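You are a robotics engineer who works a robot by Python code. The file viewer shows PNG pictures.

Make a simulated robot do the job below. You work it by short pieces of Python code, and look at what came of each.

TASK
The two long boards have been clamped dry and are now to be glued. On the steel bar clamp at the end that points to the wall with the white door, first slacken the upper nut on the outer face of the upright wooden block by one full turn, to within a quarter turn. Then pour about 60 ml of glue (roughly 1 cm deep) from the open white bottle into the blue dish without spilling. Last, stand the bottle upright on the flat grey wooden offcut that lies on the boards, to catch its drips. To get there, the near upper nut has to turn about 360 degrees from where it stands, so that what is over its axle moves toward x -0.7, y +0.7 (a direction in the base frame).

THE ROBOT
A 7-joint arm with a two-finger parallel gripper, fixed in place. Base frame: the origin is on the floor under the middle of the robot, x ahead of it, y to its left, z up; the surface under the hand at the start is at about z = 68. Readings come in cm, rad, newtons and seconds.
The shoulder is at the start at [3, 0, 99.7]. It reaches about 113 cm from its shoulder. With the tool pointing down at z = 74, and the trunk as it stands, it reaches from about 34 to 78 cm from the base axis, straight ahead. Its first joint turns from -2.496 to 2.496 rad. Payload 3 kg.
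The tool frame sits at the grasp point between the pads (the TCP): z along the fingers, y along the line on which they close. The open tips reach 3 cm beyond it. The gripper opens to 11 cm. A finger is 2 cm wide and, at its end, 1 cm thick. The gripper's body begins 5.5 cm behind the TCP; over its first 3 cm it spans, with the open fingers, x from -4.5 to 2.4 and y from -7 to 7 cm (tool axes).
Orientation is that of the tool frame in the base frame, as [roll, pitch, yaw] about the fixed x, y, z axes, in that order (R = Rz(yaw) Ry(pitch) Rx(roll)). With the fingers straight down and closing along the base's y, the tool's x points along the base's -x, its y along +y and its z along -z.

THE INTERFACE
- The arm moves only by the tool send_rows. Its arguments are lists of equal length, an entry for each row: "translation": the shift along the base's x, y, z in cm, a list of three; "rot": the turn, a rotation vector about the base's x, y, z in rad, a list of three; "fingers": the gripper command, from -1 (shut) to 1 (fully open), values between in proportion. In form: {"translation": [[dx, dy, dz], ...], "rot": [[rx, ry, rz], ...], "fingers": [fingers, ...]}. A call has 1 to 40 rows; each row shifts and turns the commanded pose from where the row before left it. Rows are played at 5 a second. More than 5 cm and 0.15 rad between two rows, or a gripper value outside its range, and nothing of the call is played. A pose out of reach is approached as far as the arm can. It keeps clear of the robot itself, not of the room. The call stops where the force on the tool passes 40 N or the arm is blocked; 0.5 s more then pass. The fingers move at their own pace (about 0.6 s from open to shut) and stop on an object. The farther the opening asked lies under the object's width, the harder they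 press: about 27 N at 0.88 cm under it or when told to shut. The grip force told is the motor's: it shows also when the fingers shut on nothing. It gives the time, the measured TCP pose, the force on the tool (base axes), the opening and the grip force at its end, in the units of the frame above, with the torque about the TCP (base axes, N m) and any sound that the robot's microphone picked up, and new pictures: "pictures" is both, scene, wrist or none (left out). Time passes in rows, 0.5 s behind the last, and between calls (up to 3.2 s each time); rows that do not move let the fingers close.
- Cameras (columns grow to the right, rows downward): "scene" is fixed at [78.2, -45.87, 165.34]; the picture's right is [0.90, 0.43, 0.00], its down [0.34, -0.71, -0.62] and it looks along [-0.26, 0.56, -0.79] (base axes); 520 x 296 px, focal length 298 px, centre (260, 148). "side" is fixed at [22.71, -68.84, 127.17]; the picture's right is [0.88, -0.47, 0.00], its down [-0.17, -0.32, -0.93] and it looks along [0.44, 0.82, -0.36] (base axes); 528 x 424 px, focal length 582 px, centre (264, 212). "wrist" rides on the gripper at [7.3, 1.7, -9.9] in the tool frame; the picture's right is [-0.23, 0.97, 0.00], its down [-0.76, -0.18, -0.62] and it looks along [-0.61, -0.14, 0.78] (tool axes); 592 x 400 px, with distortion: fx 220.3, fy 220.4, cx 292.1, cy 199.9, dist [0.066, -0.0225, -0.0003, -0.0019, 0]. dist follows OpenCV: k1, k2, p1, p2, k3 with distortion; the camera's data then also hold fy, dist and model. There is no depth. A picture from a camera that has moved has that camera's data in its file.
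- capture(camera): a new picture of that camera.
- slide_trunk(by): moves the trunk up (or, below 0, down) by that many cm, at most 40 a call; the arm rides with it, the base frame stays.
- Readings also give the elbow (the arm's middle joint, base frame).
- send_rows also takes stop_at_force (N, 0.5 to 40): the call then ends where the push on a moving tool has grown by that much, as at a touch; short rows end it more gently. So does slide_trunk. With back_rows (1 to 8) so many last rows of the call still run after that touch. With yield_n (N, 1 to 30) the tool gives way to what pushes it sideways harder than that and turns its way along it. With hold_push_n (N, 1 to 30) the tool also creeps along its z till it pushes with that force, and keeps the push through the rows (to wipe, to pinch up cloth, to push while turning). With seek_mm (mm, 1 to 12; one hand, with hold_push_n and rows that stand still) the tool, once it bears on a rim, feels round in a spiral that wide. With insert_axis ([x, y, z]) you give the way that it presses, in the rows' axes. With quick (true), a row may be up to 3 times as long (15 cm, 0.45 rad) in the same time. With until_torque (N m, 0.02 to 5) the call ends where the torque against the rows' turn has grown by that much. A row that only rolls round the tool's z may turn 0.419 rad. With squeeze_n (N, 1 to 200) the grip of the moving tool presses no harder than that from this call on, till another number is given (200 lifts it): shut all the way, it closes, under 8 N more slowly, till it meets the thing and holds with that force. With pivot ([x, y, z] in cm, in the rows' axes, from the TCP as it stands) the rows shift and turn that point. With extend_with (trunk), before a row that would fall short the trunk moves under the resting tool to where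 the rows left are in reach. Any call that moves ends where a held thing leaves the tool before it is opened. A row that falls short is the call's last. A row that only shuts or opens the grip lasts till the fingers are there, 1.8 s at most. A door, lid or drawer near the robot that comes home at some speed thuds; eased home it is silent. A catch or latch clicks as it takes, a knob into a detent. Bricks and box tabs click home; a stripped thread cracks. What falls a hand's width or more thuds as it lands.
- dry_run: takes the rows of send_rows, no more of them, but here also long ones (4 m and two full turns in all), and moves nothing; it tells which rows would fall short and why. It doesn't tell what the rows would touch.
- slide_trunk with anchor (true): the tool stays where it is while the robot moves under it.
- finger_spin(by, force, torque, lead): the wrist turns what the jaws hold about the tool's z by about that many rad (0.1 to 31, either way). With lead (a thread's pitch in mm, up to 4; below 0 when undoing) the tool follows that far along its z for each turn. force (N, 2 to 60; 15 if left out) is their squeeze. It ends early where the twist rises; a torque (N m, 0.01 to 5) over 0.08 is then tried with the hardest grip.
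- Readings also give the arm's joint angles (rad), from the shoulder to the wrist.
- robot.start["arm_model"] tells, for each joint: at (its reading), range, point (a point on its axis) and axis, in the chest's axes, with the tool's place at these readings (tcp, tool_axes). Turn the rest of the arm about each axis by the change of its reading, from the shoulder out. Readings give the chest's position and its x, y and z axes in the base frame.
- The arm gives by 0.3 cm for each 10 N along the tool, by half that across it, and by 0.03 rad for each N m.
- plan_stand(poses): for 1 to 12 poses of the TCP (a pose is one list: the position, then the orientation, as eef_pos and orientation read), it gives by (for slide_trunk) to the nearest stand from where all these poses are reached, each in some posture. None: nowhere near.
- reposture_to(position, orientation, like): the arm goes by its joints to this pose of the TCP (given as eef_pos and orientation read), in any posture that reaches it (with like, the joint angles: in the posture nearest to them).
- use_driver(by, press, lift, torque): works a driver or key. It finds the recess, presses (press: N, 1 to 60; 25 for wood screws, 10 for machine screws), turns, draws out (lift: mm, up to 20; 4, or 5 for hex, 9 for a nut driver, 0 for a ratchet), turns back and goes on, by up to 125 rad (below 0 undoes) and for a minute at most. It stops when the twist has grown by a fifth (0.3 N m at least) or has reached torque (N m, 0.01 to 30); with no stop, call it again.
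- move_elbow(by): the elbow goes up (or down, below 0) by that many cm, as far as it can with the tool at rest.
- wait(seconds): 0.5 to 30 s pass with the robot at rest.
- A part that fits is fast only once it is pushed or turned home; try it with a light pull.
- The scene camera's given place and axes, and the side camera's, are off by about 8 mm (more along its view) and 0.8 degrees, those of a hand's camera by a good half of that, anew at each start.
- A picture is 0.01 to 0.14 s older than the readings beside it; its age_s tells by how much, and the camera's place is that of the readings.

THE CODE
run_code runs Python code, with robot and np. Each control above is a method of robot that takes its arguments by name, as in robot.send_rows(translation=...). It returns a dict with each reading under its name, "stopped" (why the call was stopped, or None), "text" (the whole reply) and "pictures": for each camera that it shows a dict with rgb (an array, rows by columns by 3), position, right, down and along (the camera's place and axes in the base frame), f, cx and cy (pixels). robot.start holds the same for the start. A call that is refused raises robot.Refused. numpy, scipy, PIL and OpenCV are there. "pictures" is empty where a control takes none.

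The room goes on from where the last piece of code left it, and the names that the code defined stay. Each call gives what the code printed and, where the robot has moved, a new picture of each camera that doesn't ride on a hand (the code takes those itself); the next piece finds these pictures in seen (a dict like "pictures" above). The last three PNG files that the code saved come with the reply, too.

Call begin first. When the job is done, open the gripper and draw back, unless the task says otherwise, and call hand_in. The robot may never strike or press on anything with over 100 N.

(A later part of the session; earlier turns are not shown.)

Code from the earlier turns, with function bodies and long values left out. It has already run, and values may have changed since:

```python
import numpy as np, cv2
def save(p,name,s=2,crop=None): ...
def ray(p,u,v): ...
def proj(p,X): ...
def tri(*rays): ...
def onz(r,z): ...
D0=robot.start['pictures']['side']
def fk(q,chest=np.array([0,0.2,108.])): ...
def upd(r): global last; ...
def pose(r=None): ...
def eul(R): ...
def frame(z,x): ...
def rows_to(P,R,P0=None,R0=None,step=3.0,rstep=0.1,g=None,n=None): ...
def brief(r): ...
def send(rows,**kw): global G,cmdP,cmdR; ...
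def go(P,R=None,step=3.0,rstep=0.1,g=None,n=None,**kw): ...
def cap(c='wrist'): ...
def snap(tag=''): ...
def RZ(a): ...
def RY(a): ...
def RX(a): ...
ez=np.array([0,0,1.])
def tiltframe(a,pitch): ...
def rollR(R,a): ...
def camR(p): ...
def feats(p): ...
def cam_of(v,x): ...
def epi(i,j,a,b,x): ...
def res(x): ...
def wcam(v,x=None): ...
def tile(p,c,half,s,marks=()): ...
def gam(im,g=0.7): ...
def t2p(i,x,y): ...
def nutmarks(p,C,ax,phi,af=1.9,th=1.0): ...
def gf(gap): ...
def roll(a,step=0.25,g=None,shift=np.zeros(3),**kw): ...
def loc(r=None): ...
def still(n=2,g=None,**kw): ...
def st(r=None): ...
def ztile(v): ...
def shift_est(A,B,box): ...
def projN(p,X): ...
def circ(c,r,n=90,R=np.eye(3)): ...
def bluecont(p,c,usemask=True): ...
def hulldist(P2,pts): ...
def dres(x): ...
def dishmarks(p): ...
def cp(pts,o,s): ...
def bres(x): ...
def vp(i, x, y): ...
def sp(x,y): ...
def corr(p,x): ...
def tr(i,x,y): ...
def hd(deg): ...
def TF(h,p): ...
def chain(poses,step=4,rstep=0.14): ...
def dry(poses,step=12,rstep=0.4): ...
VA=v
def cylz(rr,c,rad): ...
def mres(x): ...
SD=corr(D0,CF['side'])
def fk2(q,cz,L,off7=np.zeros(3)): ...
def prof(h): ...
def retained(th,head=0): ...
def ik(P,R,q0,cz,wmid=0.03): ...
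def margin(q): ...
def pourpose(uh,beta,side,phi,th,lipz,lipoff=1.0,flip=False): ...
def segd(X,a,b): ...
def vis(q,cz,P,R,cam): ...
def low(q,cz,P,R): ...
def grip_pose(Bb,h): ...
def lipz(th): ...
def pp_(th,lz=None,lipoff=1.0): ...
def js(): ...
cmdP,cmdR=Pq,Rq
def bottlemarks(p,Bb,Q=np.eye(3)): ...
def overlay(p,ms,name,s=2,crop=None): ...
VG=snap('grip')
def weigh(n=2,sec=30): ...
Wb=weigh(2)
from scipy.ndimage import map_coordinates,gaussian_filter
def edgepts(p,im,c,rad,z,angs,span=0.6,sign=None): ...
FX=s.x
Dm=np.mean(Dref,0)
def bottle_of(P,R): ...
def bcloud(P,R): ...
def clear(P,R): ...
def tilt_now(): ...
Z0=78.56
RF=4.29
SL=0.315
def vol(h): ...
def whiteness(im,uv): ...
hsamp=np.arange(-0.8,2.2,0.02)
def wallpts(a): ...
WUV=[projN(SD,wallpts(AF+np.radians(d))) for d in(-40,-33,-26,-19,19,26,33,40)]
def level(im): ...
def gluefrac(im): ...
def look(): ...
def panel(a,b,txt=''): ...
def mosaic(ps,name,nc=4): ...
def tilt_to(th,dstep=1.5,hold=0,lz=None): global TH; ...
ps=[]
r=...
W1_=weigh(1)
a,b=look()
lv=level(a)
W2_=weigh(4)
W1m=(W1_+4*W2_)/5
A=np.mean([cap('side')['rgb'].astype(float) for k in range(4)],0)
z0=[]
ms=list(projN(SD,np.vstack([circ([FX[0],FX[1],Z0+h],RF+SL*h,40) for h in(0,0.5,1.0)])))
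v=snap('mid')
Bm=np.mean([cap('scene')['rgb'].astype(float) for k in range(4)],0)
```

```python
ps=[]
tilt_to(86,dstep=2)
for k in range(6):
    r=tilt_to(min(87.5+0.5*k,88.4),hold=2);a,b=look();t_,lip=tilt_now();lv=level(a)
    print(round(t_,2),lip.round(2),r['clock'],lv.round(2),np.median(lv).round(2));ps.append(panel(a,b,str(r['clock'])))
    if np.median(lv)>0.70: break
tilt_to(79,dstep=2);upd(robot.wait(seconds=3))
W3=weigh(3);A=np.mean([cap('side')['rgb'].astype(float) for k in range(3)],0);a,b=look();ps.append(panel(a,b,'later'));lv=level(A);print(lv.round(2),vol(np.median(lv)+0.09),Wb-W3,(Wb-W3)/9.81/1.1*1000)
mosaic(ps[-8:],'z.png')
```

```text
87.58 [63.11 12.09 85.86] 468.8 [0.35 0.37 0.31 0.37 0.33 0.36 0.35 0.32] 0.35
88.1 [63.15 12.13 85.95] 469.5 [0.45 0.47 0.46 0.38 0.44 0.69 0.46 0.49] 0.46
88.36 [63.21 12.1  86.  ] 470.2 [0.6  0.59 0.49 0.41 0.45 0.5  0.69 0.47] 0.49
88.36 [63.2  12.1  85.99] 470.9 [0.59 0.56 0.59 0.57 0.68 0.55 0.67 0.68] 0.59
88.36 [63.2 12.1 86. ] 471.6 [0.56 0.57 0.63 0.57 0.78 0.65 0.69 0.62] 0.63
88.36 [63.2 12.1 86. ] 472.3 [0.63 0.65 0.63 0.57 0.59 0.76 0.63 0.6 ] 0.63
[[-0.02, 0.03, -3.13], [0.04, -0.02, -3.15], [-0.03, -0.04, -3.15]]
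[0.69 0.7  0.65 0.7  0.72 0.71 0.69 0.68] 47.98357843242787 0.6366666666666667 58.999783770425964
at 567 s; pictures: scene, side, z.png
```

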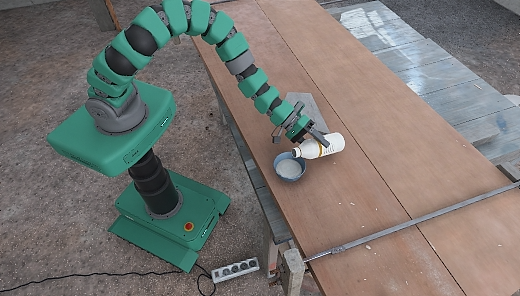

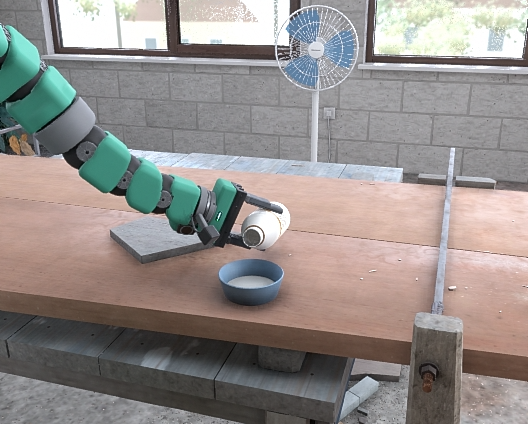

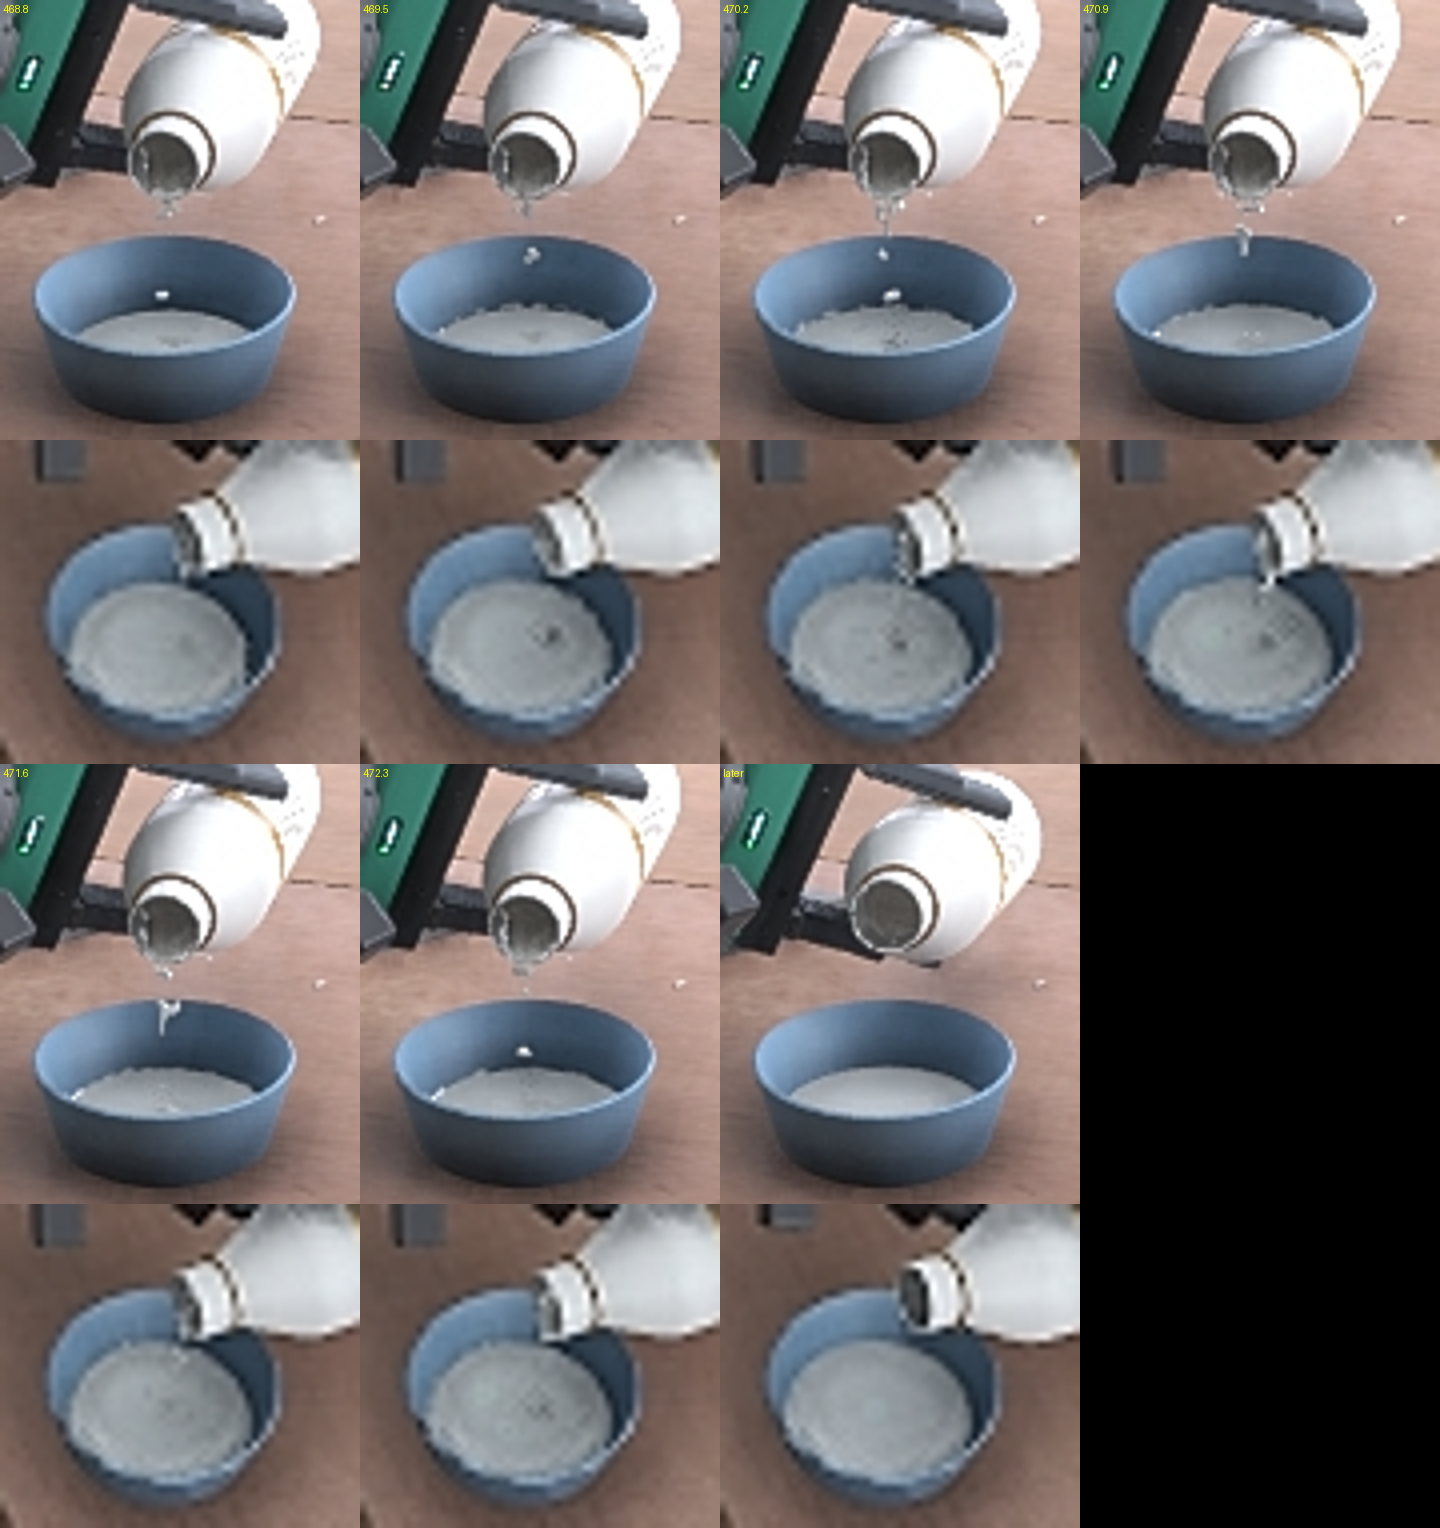

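```python
ps=[]
tilt_to(86.7,dstep=2)
for th in(88.1,88.6,89.0,89.0):
    r=tilt_to(th,hold=2);a,b=look();t_,lip=tilt_now();lv=level(a)
    print(round(t_,2),lip.round(2),r['clock'],lv.round(2),np.median(lv).round(2));ps.append(panel(a,b,str(r['clock'])))
tilt_to(79,dstep=2);upd(robot.wait(seconds=3))
W4=weigh(3);A=np.mean([cap('side')['rgb'].astype(float) for k in range(3)],0);a,b=look();ps.append(panel(a,b,'later'));lv=level(A);print(lv.round(2),vol(np.median(lv)+0.09),Wb-W4,(Wb-W4)/9.81*1000)
mosaic(ps[-4:],'z.png')
ms=list(projN(SD,np.vstack([circ([FX[0],FX[1],Z0+h-0.09],RF+SL*h,40) for h in(0,1.0)])))
overlay(dict(rgb=A),ms,'si.png',12,(210,240,292,312));pass
```

```text
88.06 [63.18 12.12 85.84] 568.4 [0.69 0.7  0.65 0.7  0.72 0.7  0.69 0.67] 0.7
88.38 [63.27 12.12 86.02] 569.1 [0.65 0.6  0.63 0.62 0.62 0.64 0.66 0.65] 0.64
88.94 [63.26 12.14 85.9 ] 569.8 [0.69 0.68 0.65 0.7  0.65 0.69 0.66 0.66] 0.67
88.94 [63.26 12.15 85.91] 570.5 [0.7  0.73 0.66 0.72 0.68 0.7  0.67 0.67] 0.69
[[-0.02, 0.03, -3.08], [0.02, 0.03, -3.09], [0.02, 0.0, -3.02]]
[0.76 0.76 0.79 0.77 0.78 0.86 0.84 0.82] 53.89812396415675 0.7166666666666668 73.05470608222903
at 665 s; pictures: scene, side, z.png, si.png
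```

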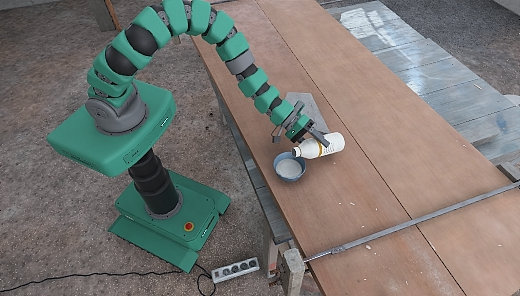

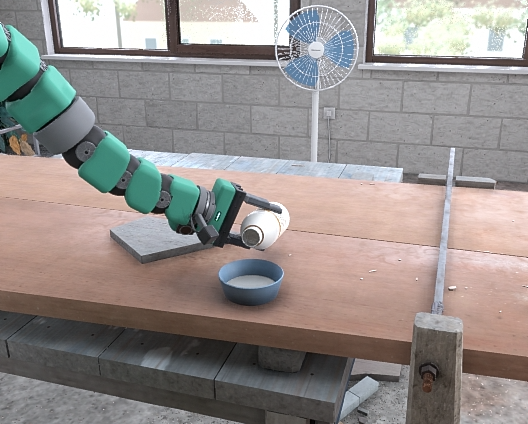

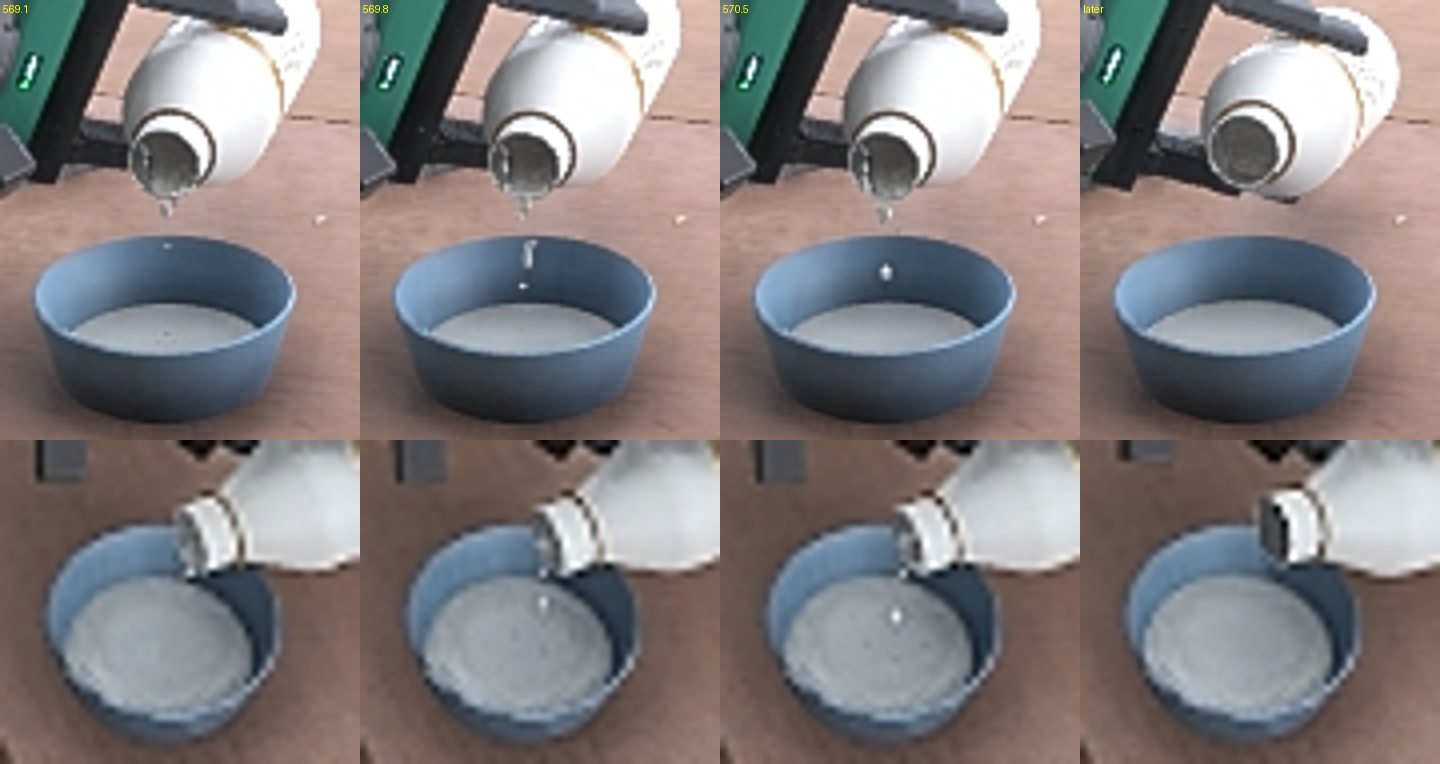

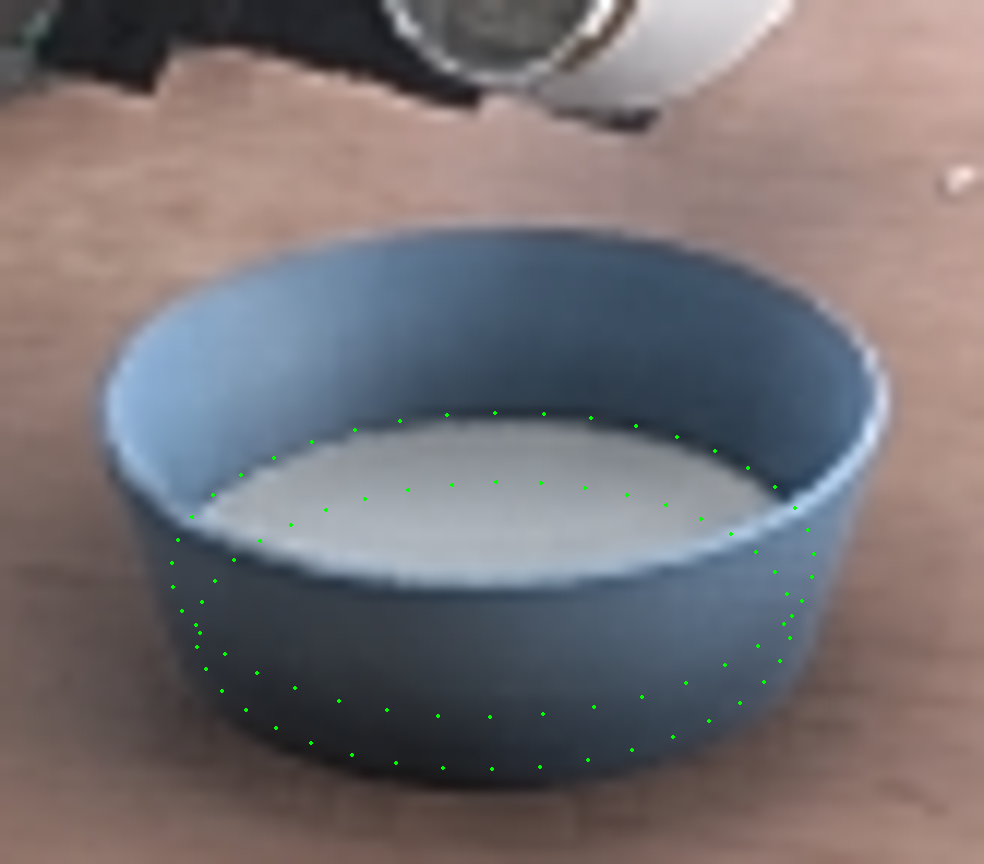

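```python
cs=np.array([onz(ray(wcam(VA),x/2-.5,y/2-.5),79.8) for x,y in[(238,463),(225,224),(20,342),(70,442)]]);print(cs)
from scipy.optimize import minimize
def inr(c): return -hulldist(cs[:,:2],np.array([c]))[0]
s=minimize(lambda c:-inr(c),[56,40],method='Nelder-Mead');print(s.x,inr(s.x),inr([56.5,39.8]))
OC=np.array([56.3,39.9,79.75]);print(inr(OC[:2]))
Pp,Rp=grip_pose(OC,-20)
tilt_to(55,dstep=2.5);upd(robot.wait(seconds=2))
pl=[(pp_(40)[0]+ez*1.5,pp_(40)[1]),(pp_(20)[0]+ez*5,pp_(20)[1]),(pp_(0)[0]+ez*6,pp_(0)[1]),(Pp+ez*6,Rp),(Pp+ez*2,Rp)]
t=dry(pl+[(Pp-ez*0.5,Rp),(Pp-Rp[:,2]*10,Rp)]);print(t)
if 'every row' in t[0]:
    for P,R in pl: r=go(P,R,step=1.2,rstep=0.05);js()
    v=snap('over');b,a=bottle_of(*pose());print(b,a);Q=frame(a,pose()[1][:,1])
    overlay(dict(rgb=v['side']['rgb']),bottlemarks(SD,b,Q),'si.png',5,(90,110,310,320))
    save(v['scene'],'sc.png',7,(230,50,370,200))
    save(np.hstack([VG['w']['rgb'][:260,100:500],v['w']['rgb'][:260,100:500]]),'w.png',2)
```

```text
[[49.577 31.78  79.8  ]
 [71.285 32.487 79.8  ]
 [56.553 51.573 79.8  ]
 [47.45  48.052 79.8  ]]
[56.211 39.592] 7.5913255783371865 7.235713013753734
7.332936486257175
('every row is in reach', [1, 2, 3, 6, 7, 8, 9])
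q [-0.585, 0.276, 0.002, 0.41, -1.398, 0.278, -0.03] P [67.29, 18.49, 92.2] trunk 99.59 err [ 0.   -0.04 -0.01] [-0.05 -0.04 -0.2 ] F [-0.8, -0.6, -3.8] M [-0.01, 0.09, 0.01] gap 6.71 21.1
q [-0.696, 0.265, 0.094, 0.368, -1.244, 0.377, -0.585] P [65.6, 16.65, 96.26] trunk 98.58 err [-0.1   0.01  0.09] [ 0.13 -0.22 -0.02] F [-0.1, 0.3, -2.3] M [0.02, 0.03, 0.01] gap 6.7 21.2
q [-0.738, 0.288, 0.108, 0.342, -1.192, 0.457, -0.902] P [63.73, 14.45, 96.46] trunk 98.58 err [0.01 0.17 0.02] [ 0.06 -0.2   0.04] F [0.3, 0.2, -2.9] M [0.09, 0.02, -0.03] gap 6.73 22.1
q [-0.922, 0.272, -0.093, 0.386, -1.145, 0.33, -0.941] P [55.45, 40.36, 95.16] trunk 97.88 err [0.11 0.11 0.17] [0.04 0.25 0.04] F [-0.4, 0.1, -3.0] M [-0.01, 0.03, -0.01] gap 6.73 20.7
q [-0.916, 0.295, -0.101, 0.387, -1.183, 0.323, -0.85] P [55.45, 40.28, 91.19] trunk 97.88 err [0.11 0.03 0.2 ] [0.1  0.22 0.03] F [-0.3, -0.3, -2.9] M [0.02, 0.03, 0.02] gap 6.73 21.3
[56.366 39.937 81.93 ] [ 0.004 -0.001  1.   ]
at 682 s; pictures: scene, side, si.png, sc.png, w.png
```

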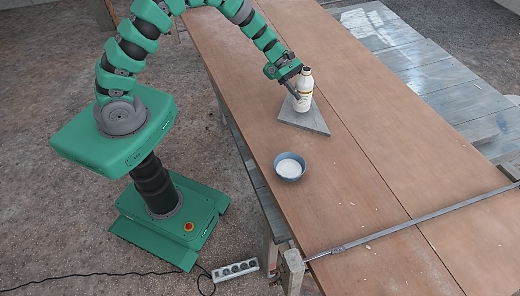

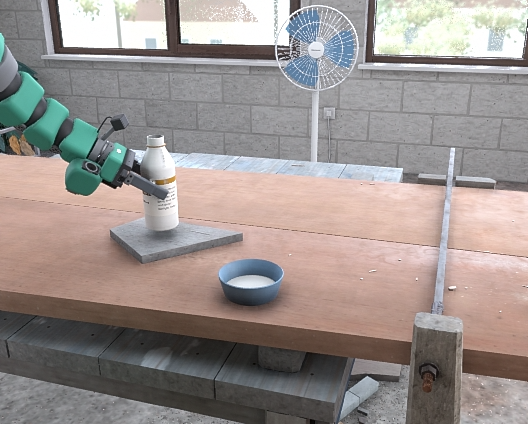

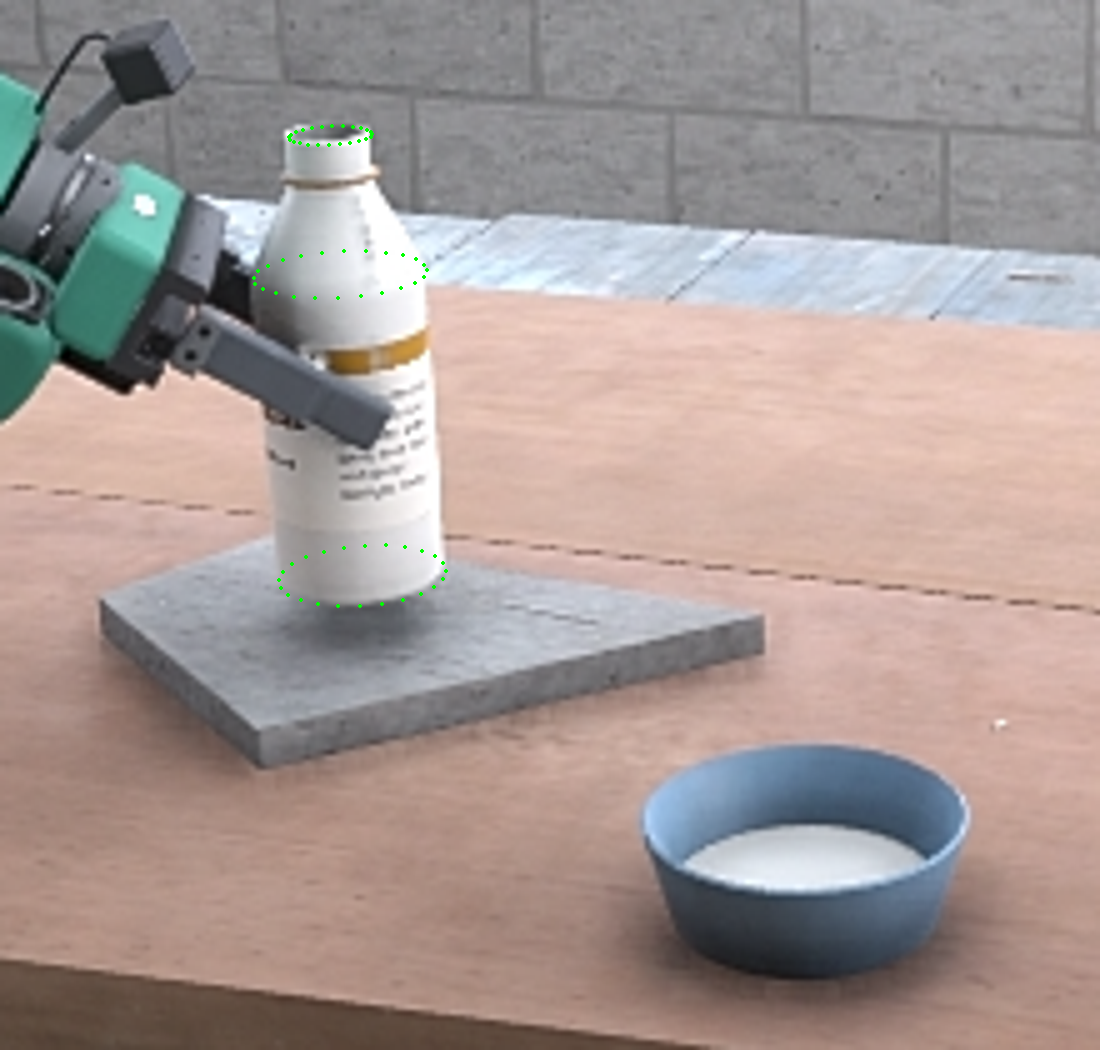

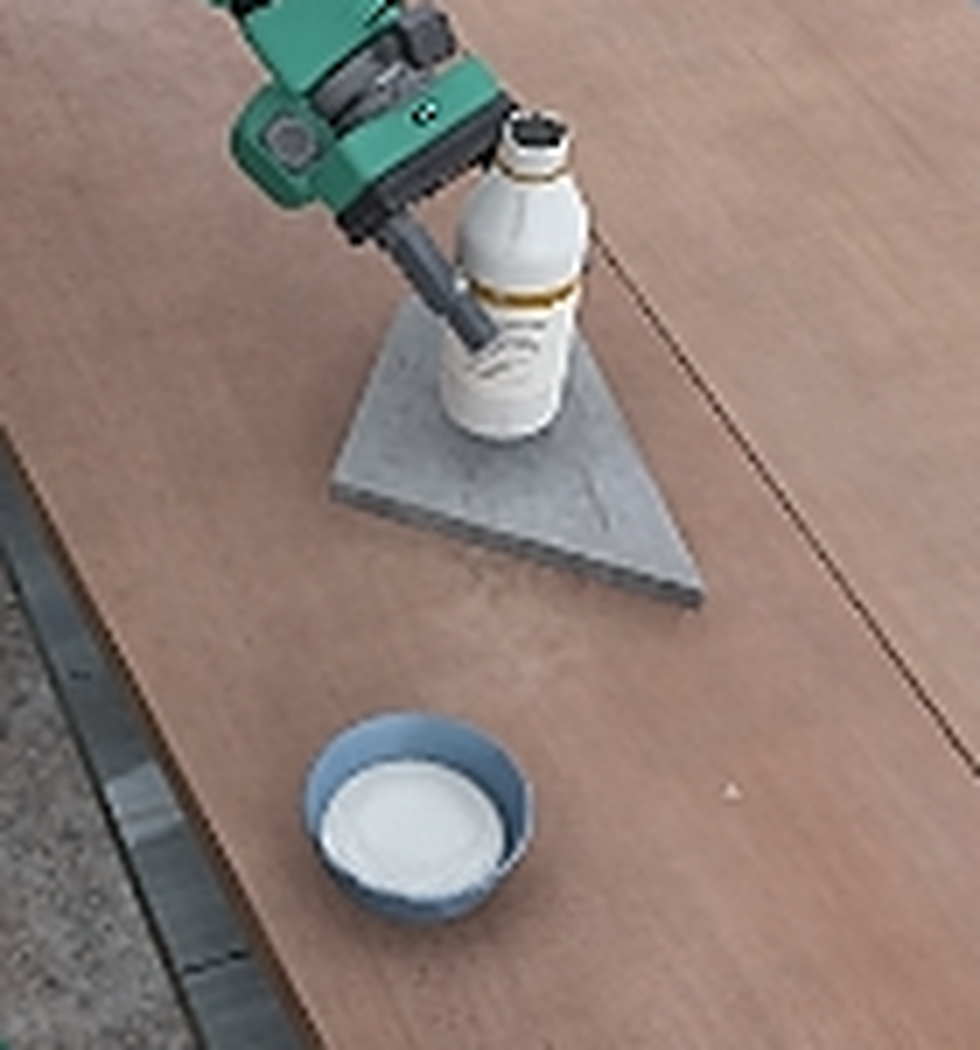

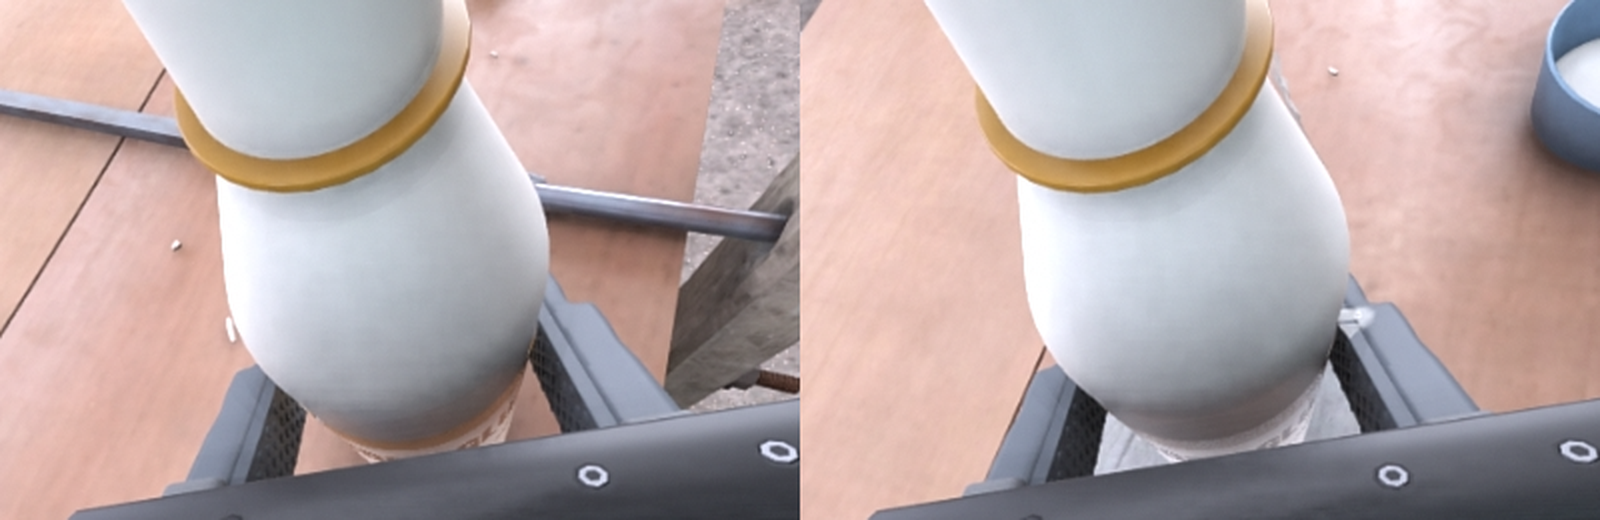

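```python
r=go(Pp+ez*0.5,Rp,step=0.4,stop_at_force=3);js()
if not r['stopped']:
    r=go(Pp-ez*0.6,Rp,step=0.08,stop_at_force=2.5);js()
r=upd(robot.wait(seconds=2));js();print(bottle_of(*pose()))
```

```text
q [-0.904, 0.305, -0.113, 0.386, -1.185, 0.319, -0.824] P [55.57, 40.22, 89.53] trunk 97.88 err [ 0.23 -0.03  0.04] [ 0.01  0.26 -0.01] F [0.2, 0.8, -3.6] M [0.01, 0.03, 0.01] gap 6.73 21.5
STOPPED stopped in row 7: the force on the tool changed by as much as was asked; the commanded pose now lies on the row's line, as far along as the tool got
q [-0.901, 0.307, -0.117, 0.387, -1.187, 0.318, -0.81] P [55.4, 40.15, 89.21] trunk 97.88 err [0. 0. 0.] [0. 0. 0.] F [0.1, -0.2, -0.2] M [0.03, 0.08, 0.0] gap 6.72 21.8
q [-0.901, 0.307, -0.117, 0.387, -1.185, 0.318, -0.81] P [55.4, 40.15, 89.21] trunk 97.88 err [0. 0. 0.] [ 0.02  0.05 -0.  ] F [0.38, 0.3, -0.64] M [-0.01, 0.03, 0.02] gap 6.72 21.6
(array([56.316, 39.807, 79.97 ]), array([ 0.004, -0.001,  1.   ]))
at 687 s; pictures: scene, side
```

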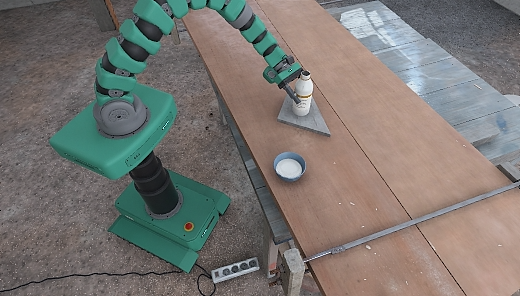

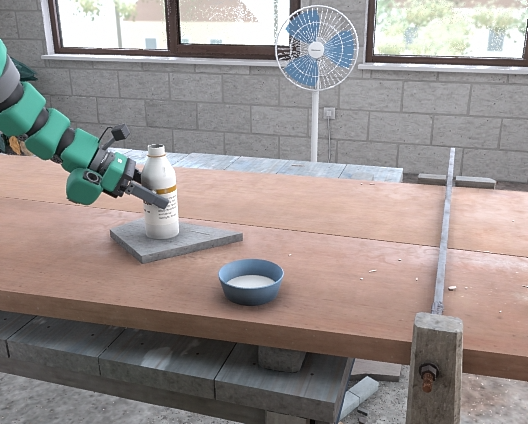

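```python
gs=[6.2,6.6,7.0,7.5,8.2,9.0,10,11,11]
send(dict(translation=[[0,0,0]]*len(gs),rot=[[0,0,0]]*len(gs),fingers=[gf(x) for x in gs]));js()
r=upd(robot.wait(seconds=5));js();v1=snap('open')
r=go(cmdP-Rp[:,2]*8,step=0.7,stop_at_force=4);js()
r=go(cmdP-Rp[:,2]*4+ez*3,step=1.2);js()
v=snap('done')
save(np.vstack([v1['w']['rgb'][:260],v['w']['rgb'][:260]]),'w.png',2.2)
save(v['side'],'si.png',5,(70,110,310,320))
```

```text
q [-0.899, 0.307, -0.119, 0.387, -1.185, 0.318, -0.812] P [55.41, 40.14, 89.19] trunk 97.88 err [ 0.01 -0.01 -0.02] [0.08 0.03 0.11] F [0.09, -0.16, -0.21] M [0.01, -0.01, -0.01] gap 11.02 0.0
q [-0.899, 0.307, -0.119, 0.387, -1.185, 0.318, -0.812] P [55.4, 40.14, 89.18] trunk 97.88 err [ 0.   -0.01 -0.03] [ 0.02  0.05 -0.  ] F [-0.16, 0.07, 0.07] M [-0.03, -0.01, 0.0] gap 11.02 0.1
q [-1.031, 0.272, -0.11, 0.401, -1.079, 0.344, -0.852] P [49.03, 42.39, 93.44] trunk 97.88 err [ 0.01 -0.08 -0.01] [0.08 0.03 0.11] F [-0.4, -0.5, -0.1] M [-0.02, -0.04, 0.0] gap 11.02 0.0
q [-1.114, 0.241, -0.089, 0.4, -1.019, 0.374, -0.941] P [45.75, 43.65, 98.44] trunk 97.88 err [-0.09  0.02 -0.13] [0.11 0.2  0.11] F [-0.2, -0.3, -0.1] M [-0.01, -0.02, -0.01] gap 11.02 0.0
at 701 s; pictures: scene, side, w.png, si.png
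```

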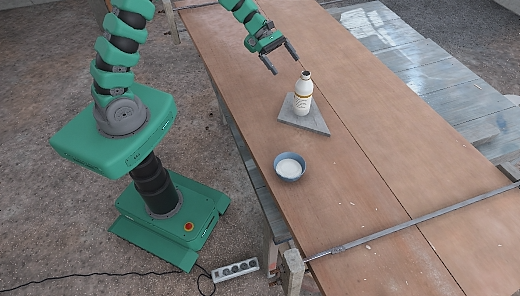

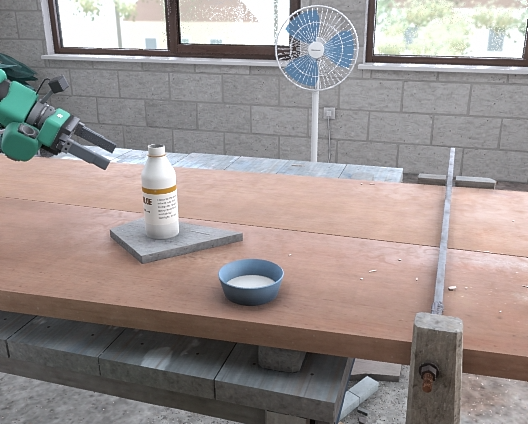

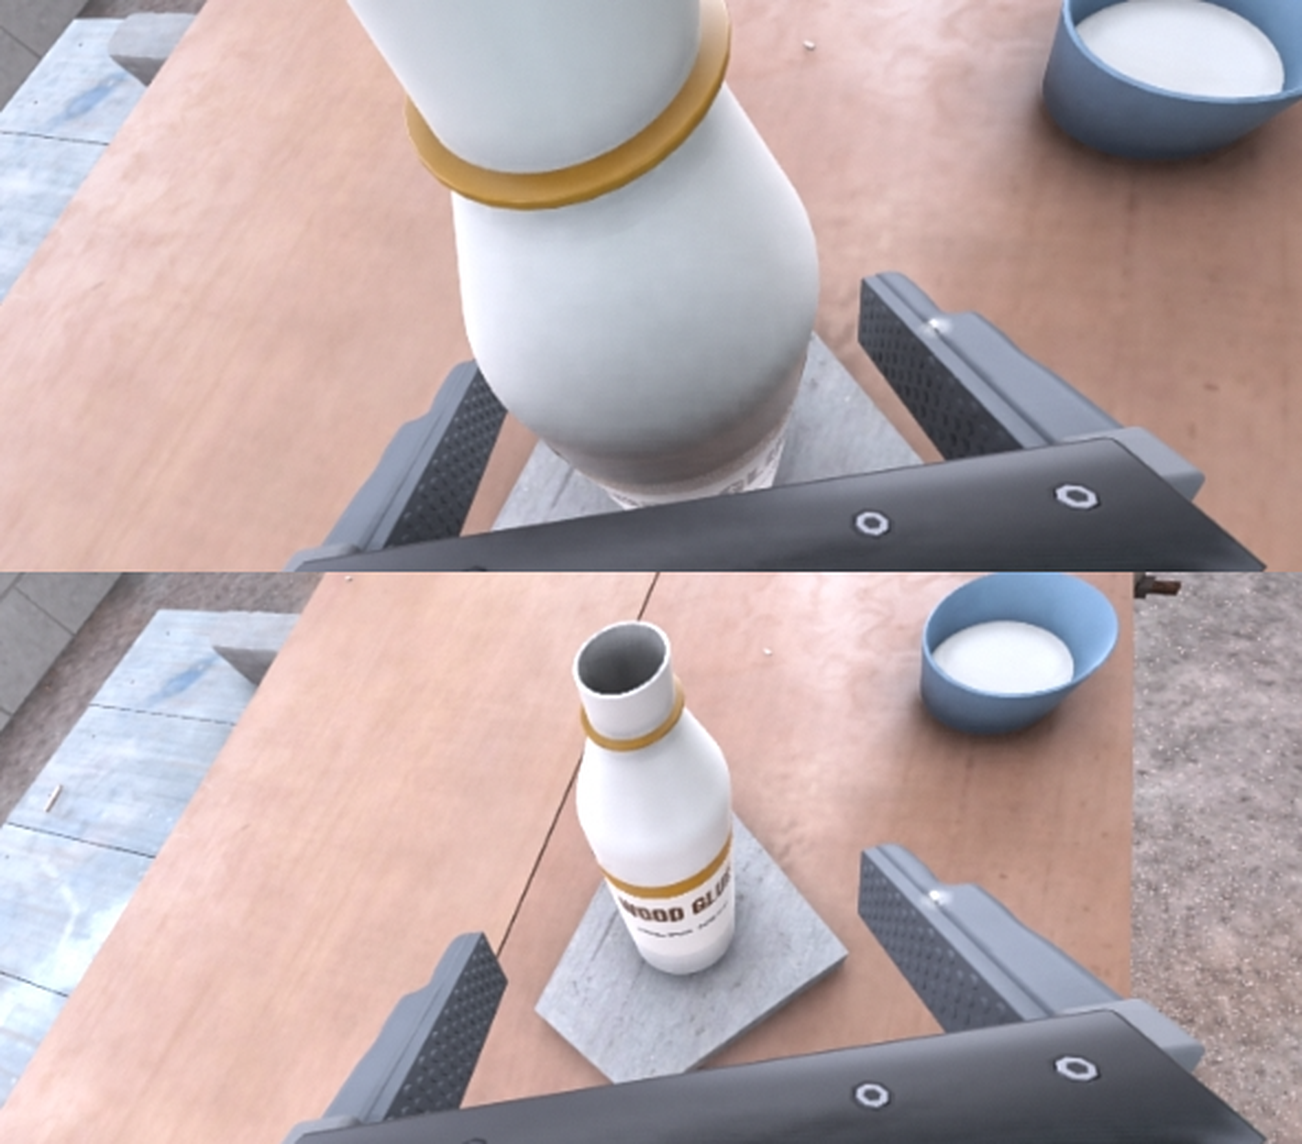

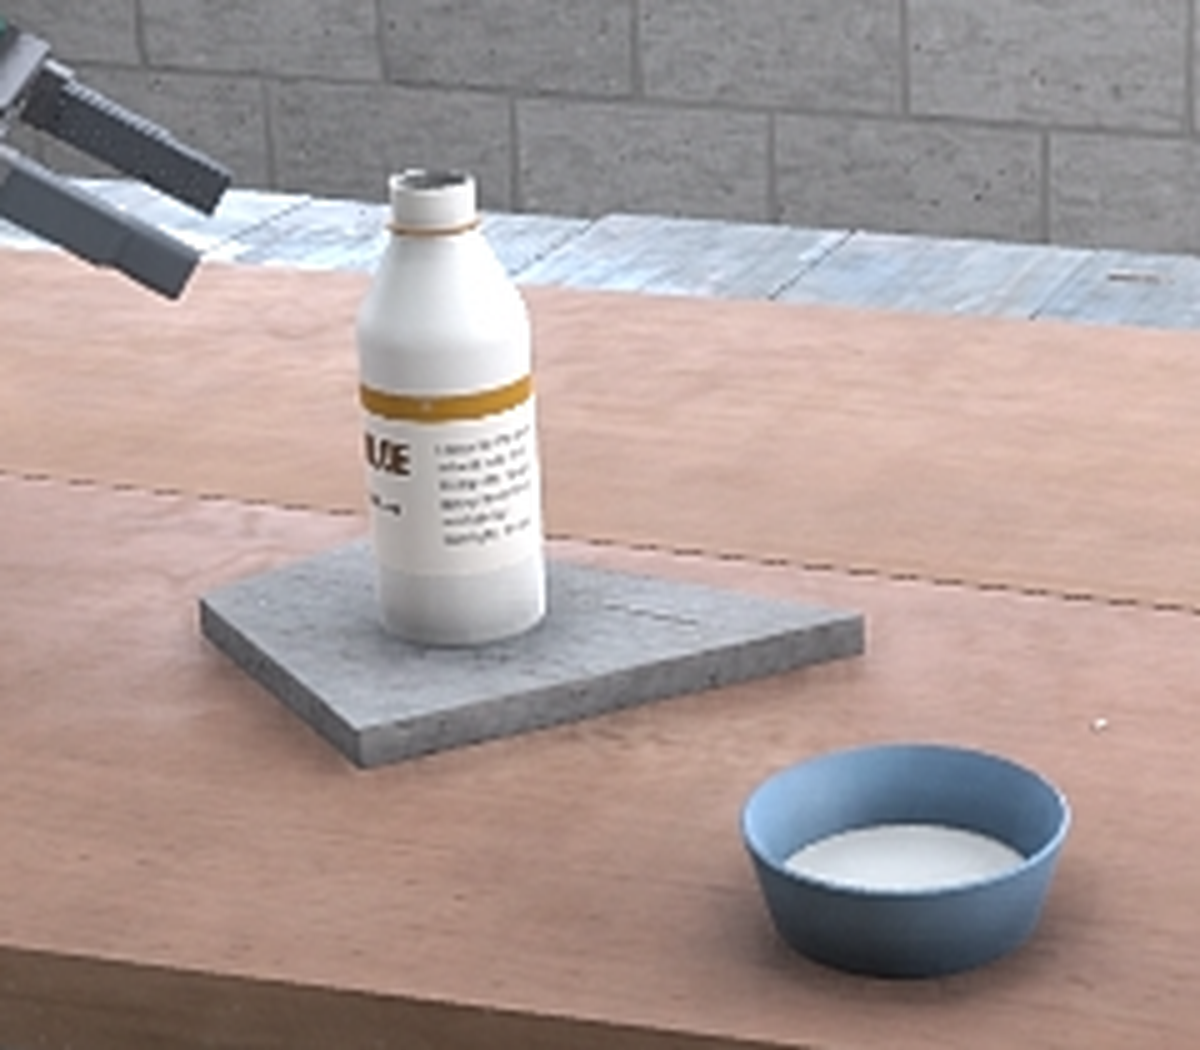

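```python
r=go(cmdP+[-4,0,10],step=1.5);r=upd(robot.wait(seconds=3));js()
v=snap('final')
A=np.mean([cap('side')['rgb'].astype(float) for k in range(3)],0);lv=level(A);print(lv.round(2),lv.mean()+0.09,vol(lv.mean()+0.09))
print('block',shift_est(D0['rgb'],A,(418,316,440,335)),'dish',shift_est(D0['rgb'],A,(215,290,290,310)),'offcut',shift_est(D0['rgb'],A,(200,225,250,255)))
save(np.hstack([D0['rgb'][200:424,200:490],A[200:424,200:490]]),'si.png',3)
save(v['w'],'w.png',2)
```

```text
q [-1.223, 0.183, -0.047, 0.387, -0.979, 0.433, -1.108] P [41.76, 43.72, 108.43] trunk 97.86 err [-0.08  0.09 -0.14] [0.06 0.16 0.06] F [0.09, -0.02, 0.06] M [0.02, 0.01, 0.0] gap 11.02 0.0
[0.79 0.77 0.8  0.77 0.79 0.84 0.84 0.82] 0.8932891261834761 55.11009904423773
block (array([1.   , 0.167]), 0.9962988495826721) dish (array([0.333, 0.167]), 0.9867470860481262) offcut (array([0., 0.]), 0.9968723654747009)
at 707 s; pictures: scene, side, si.png, w.png
```

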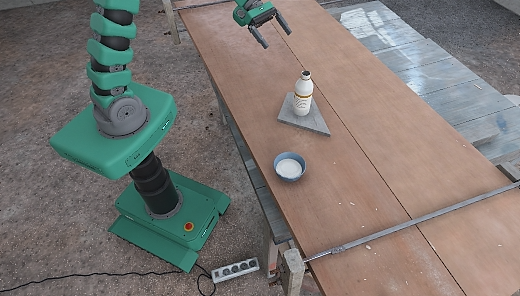

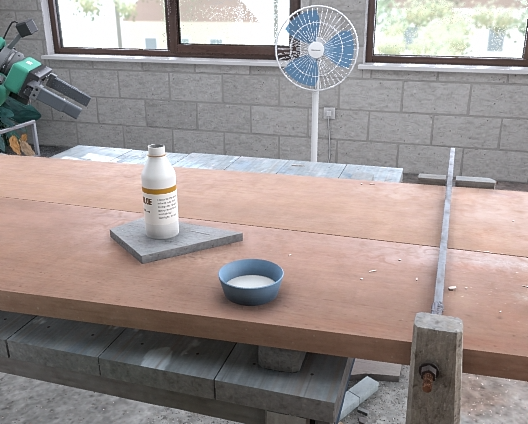

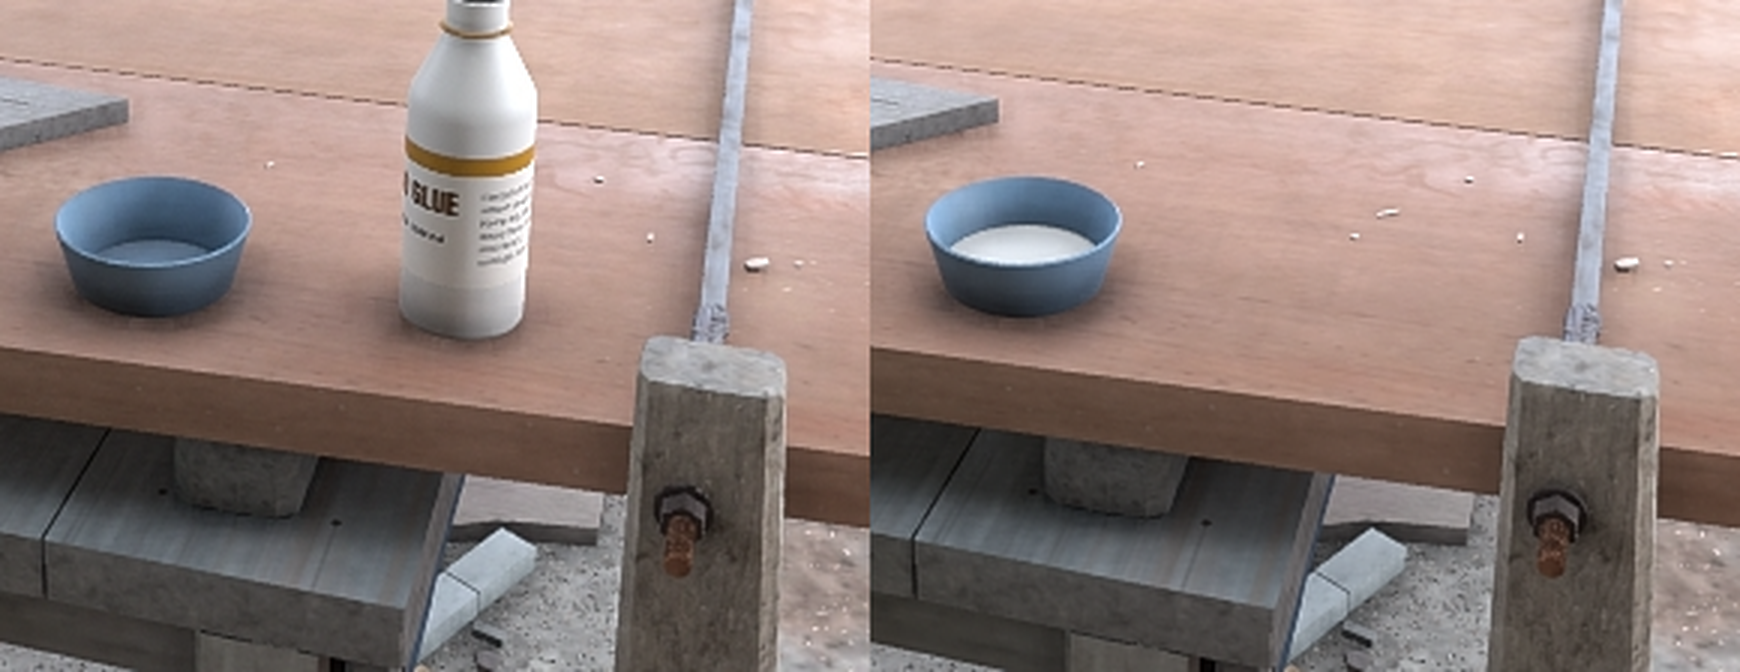

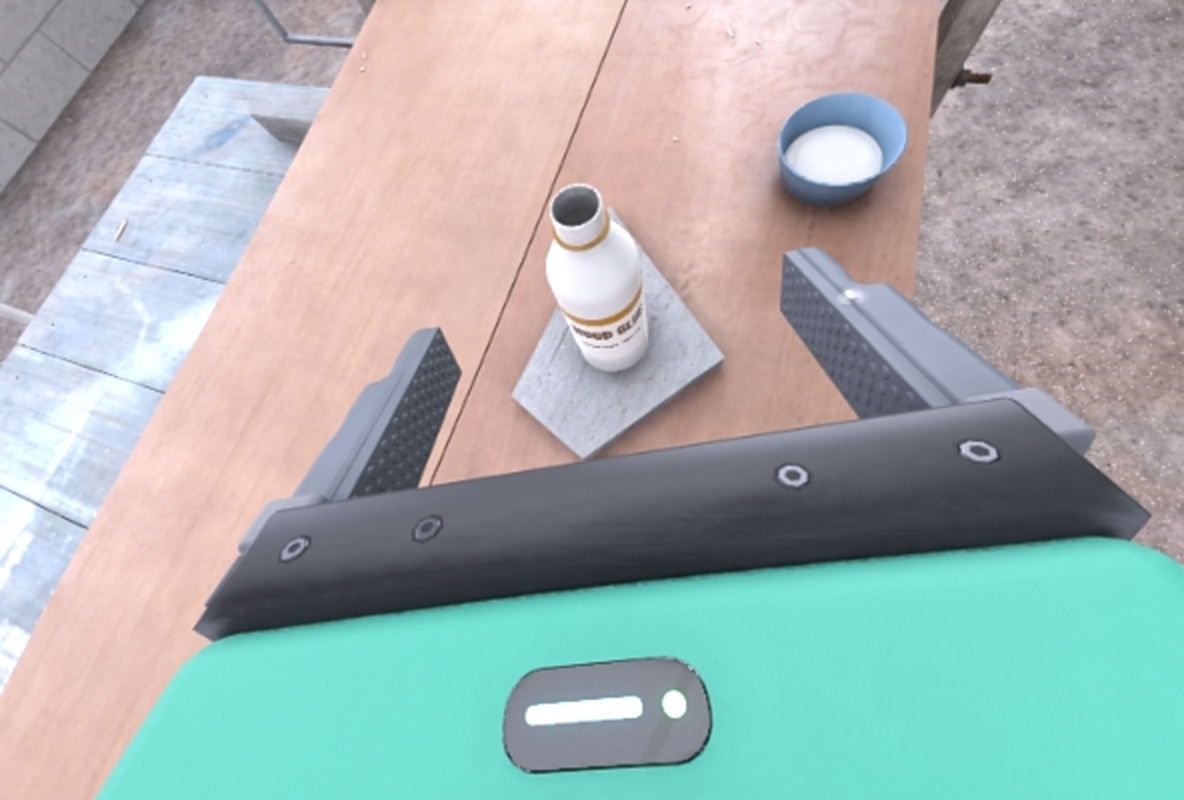

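Request:
hand_in()

```text
Handed in.
```

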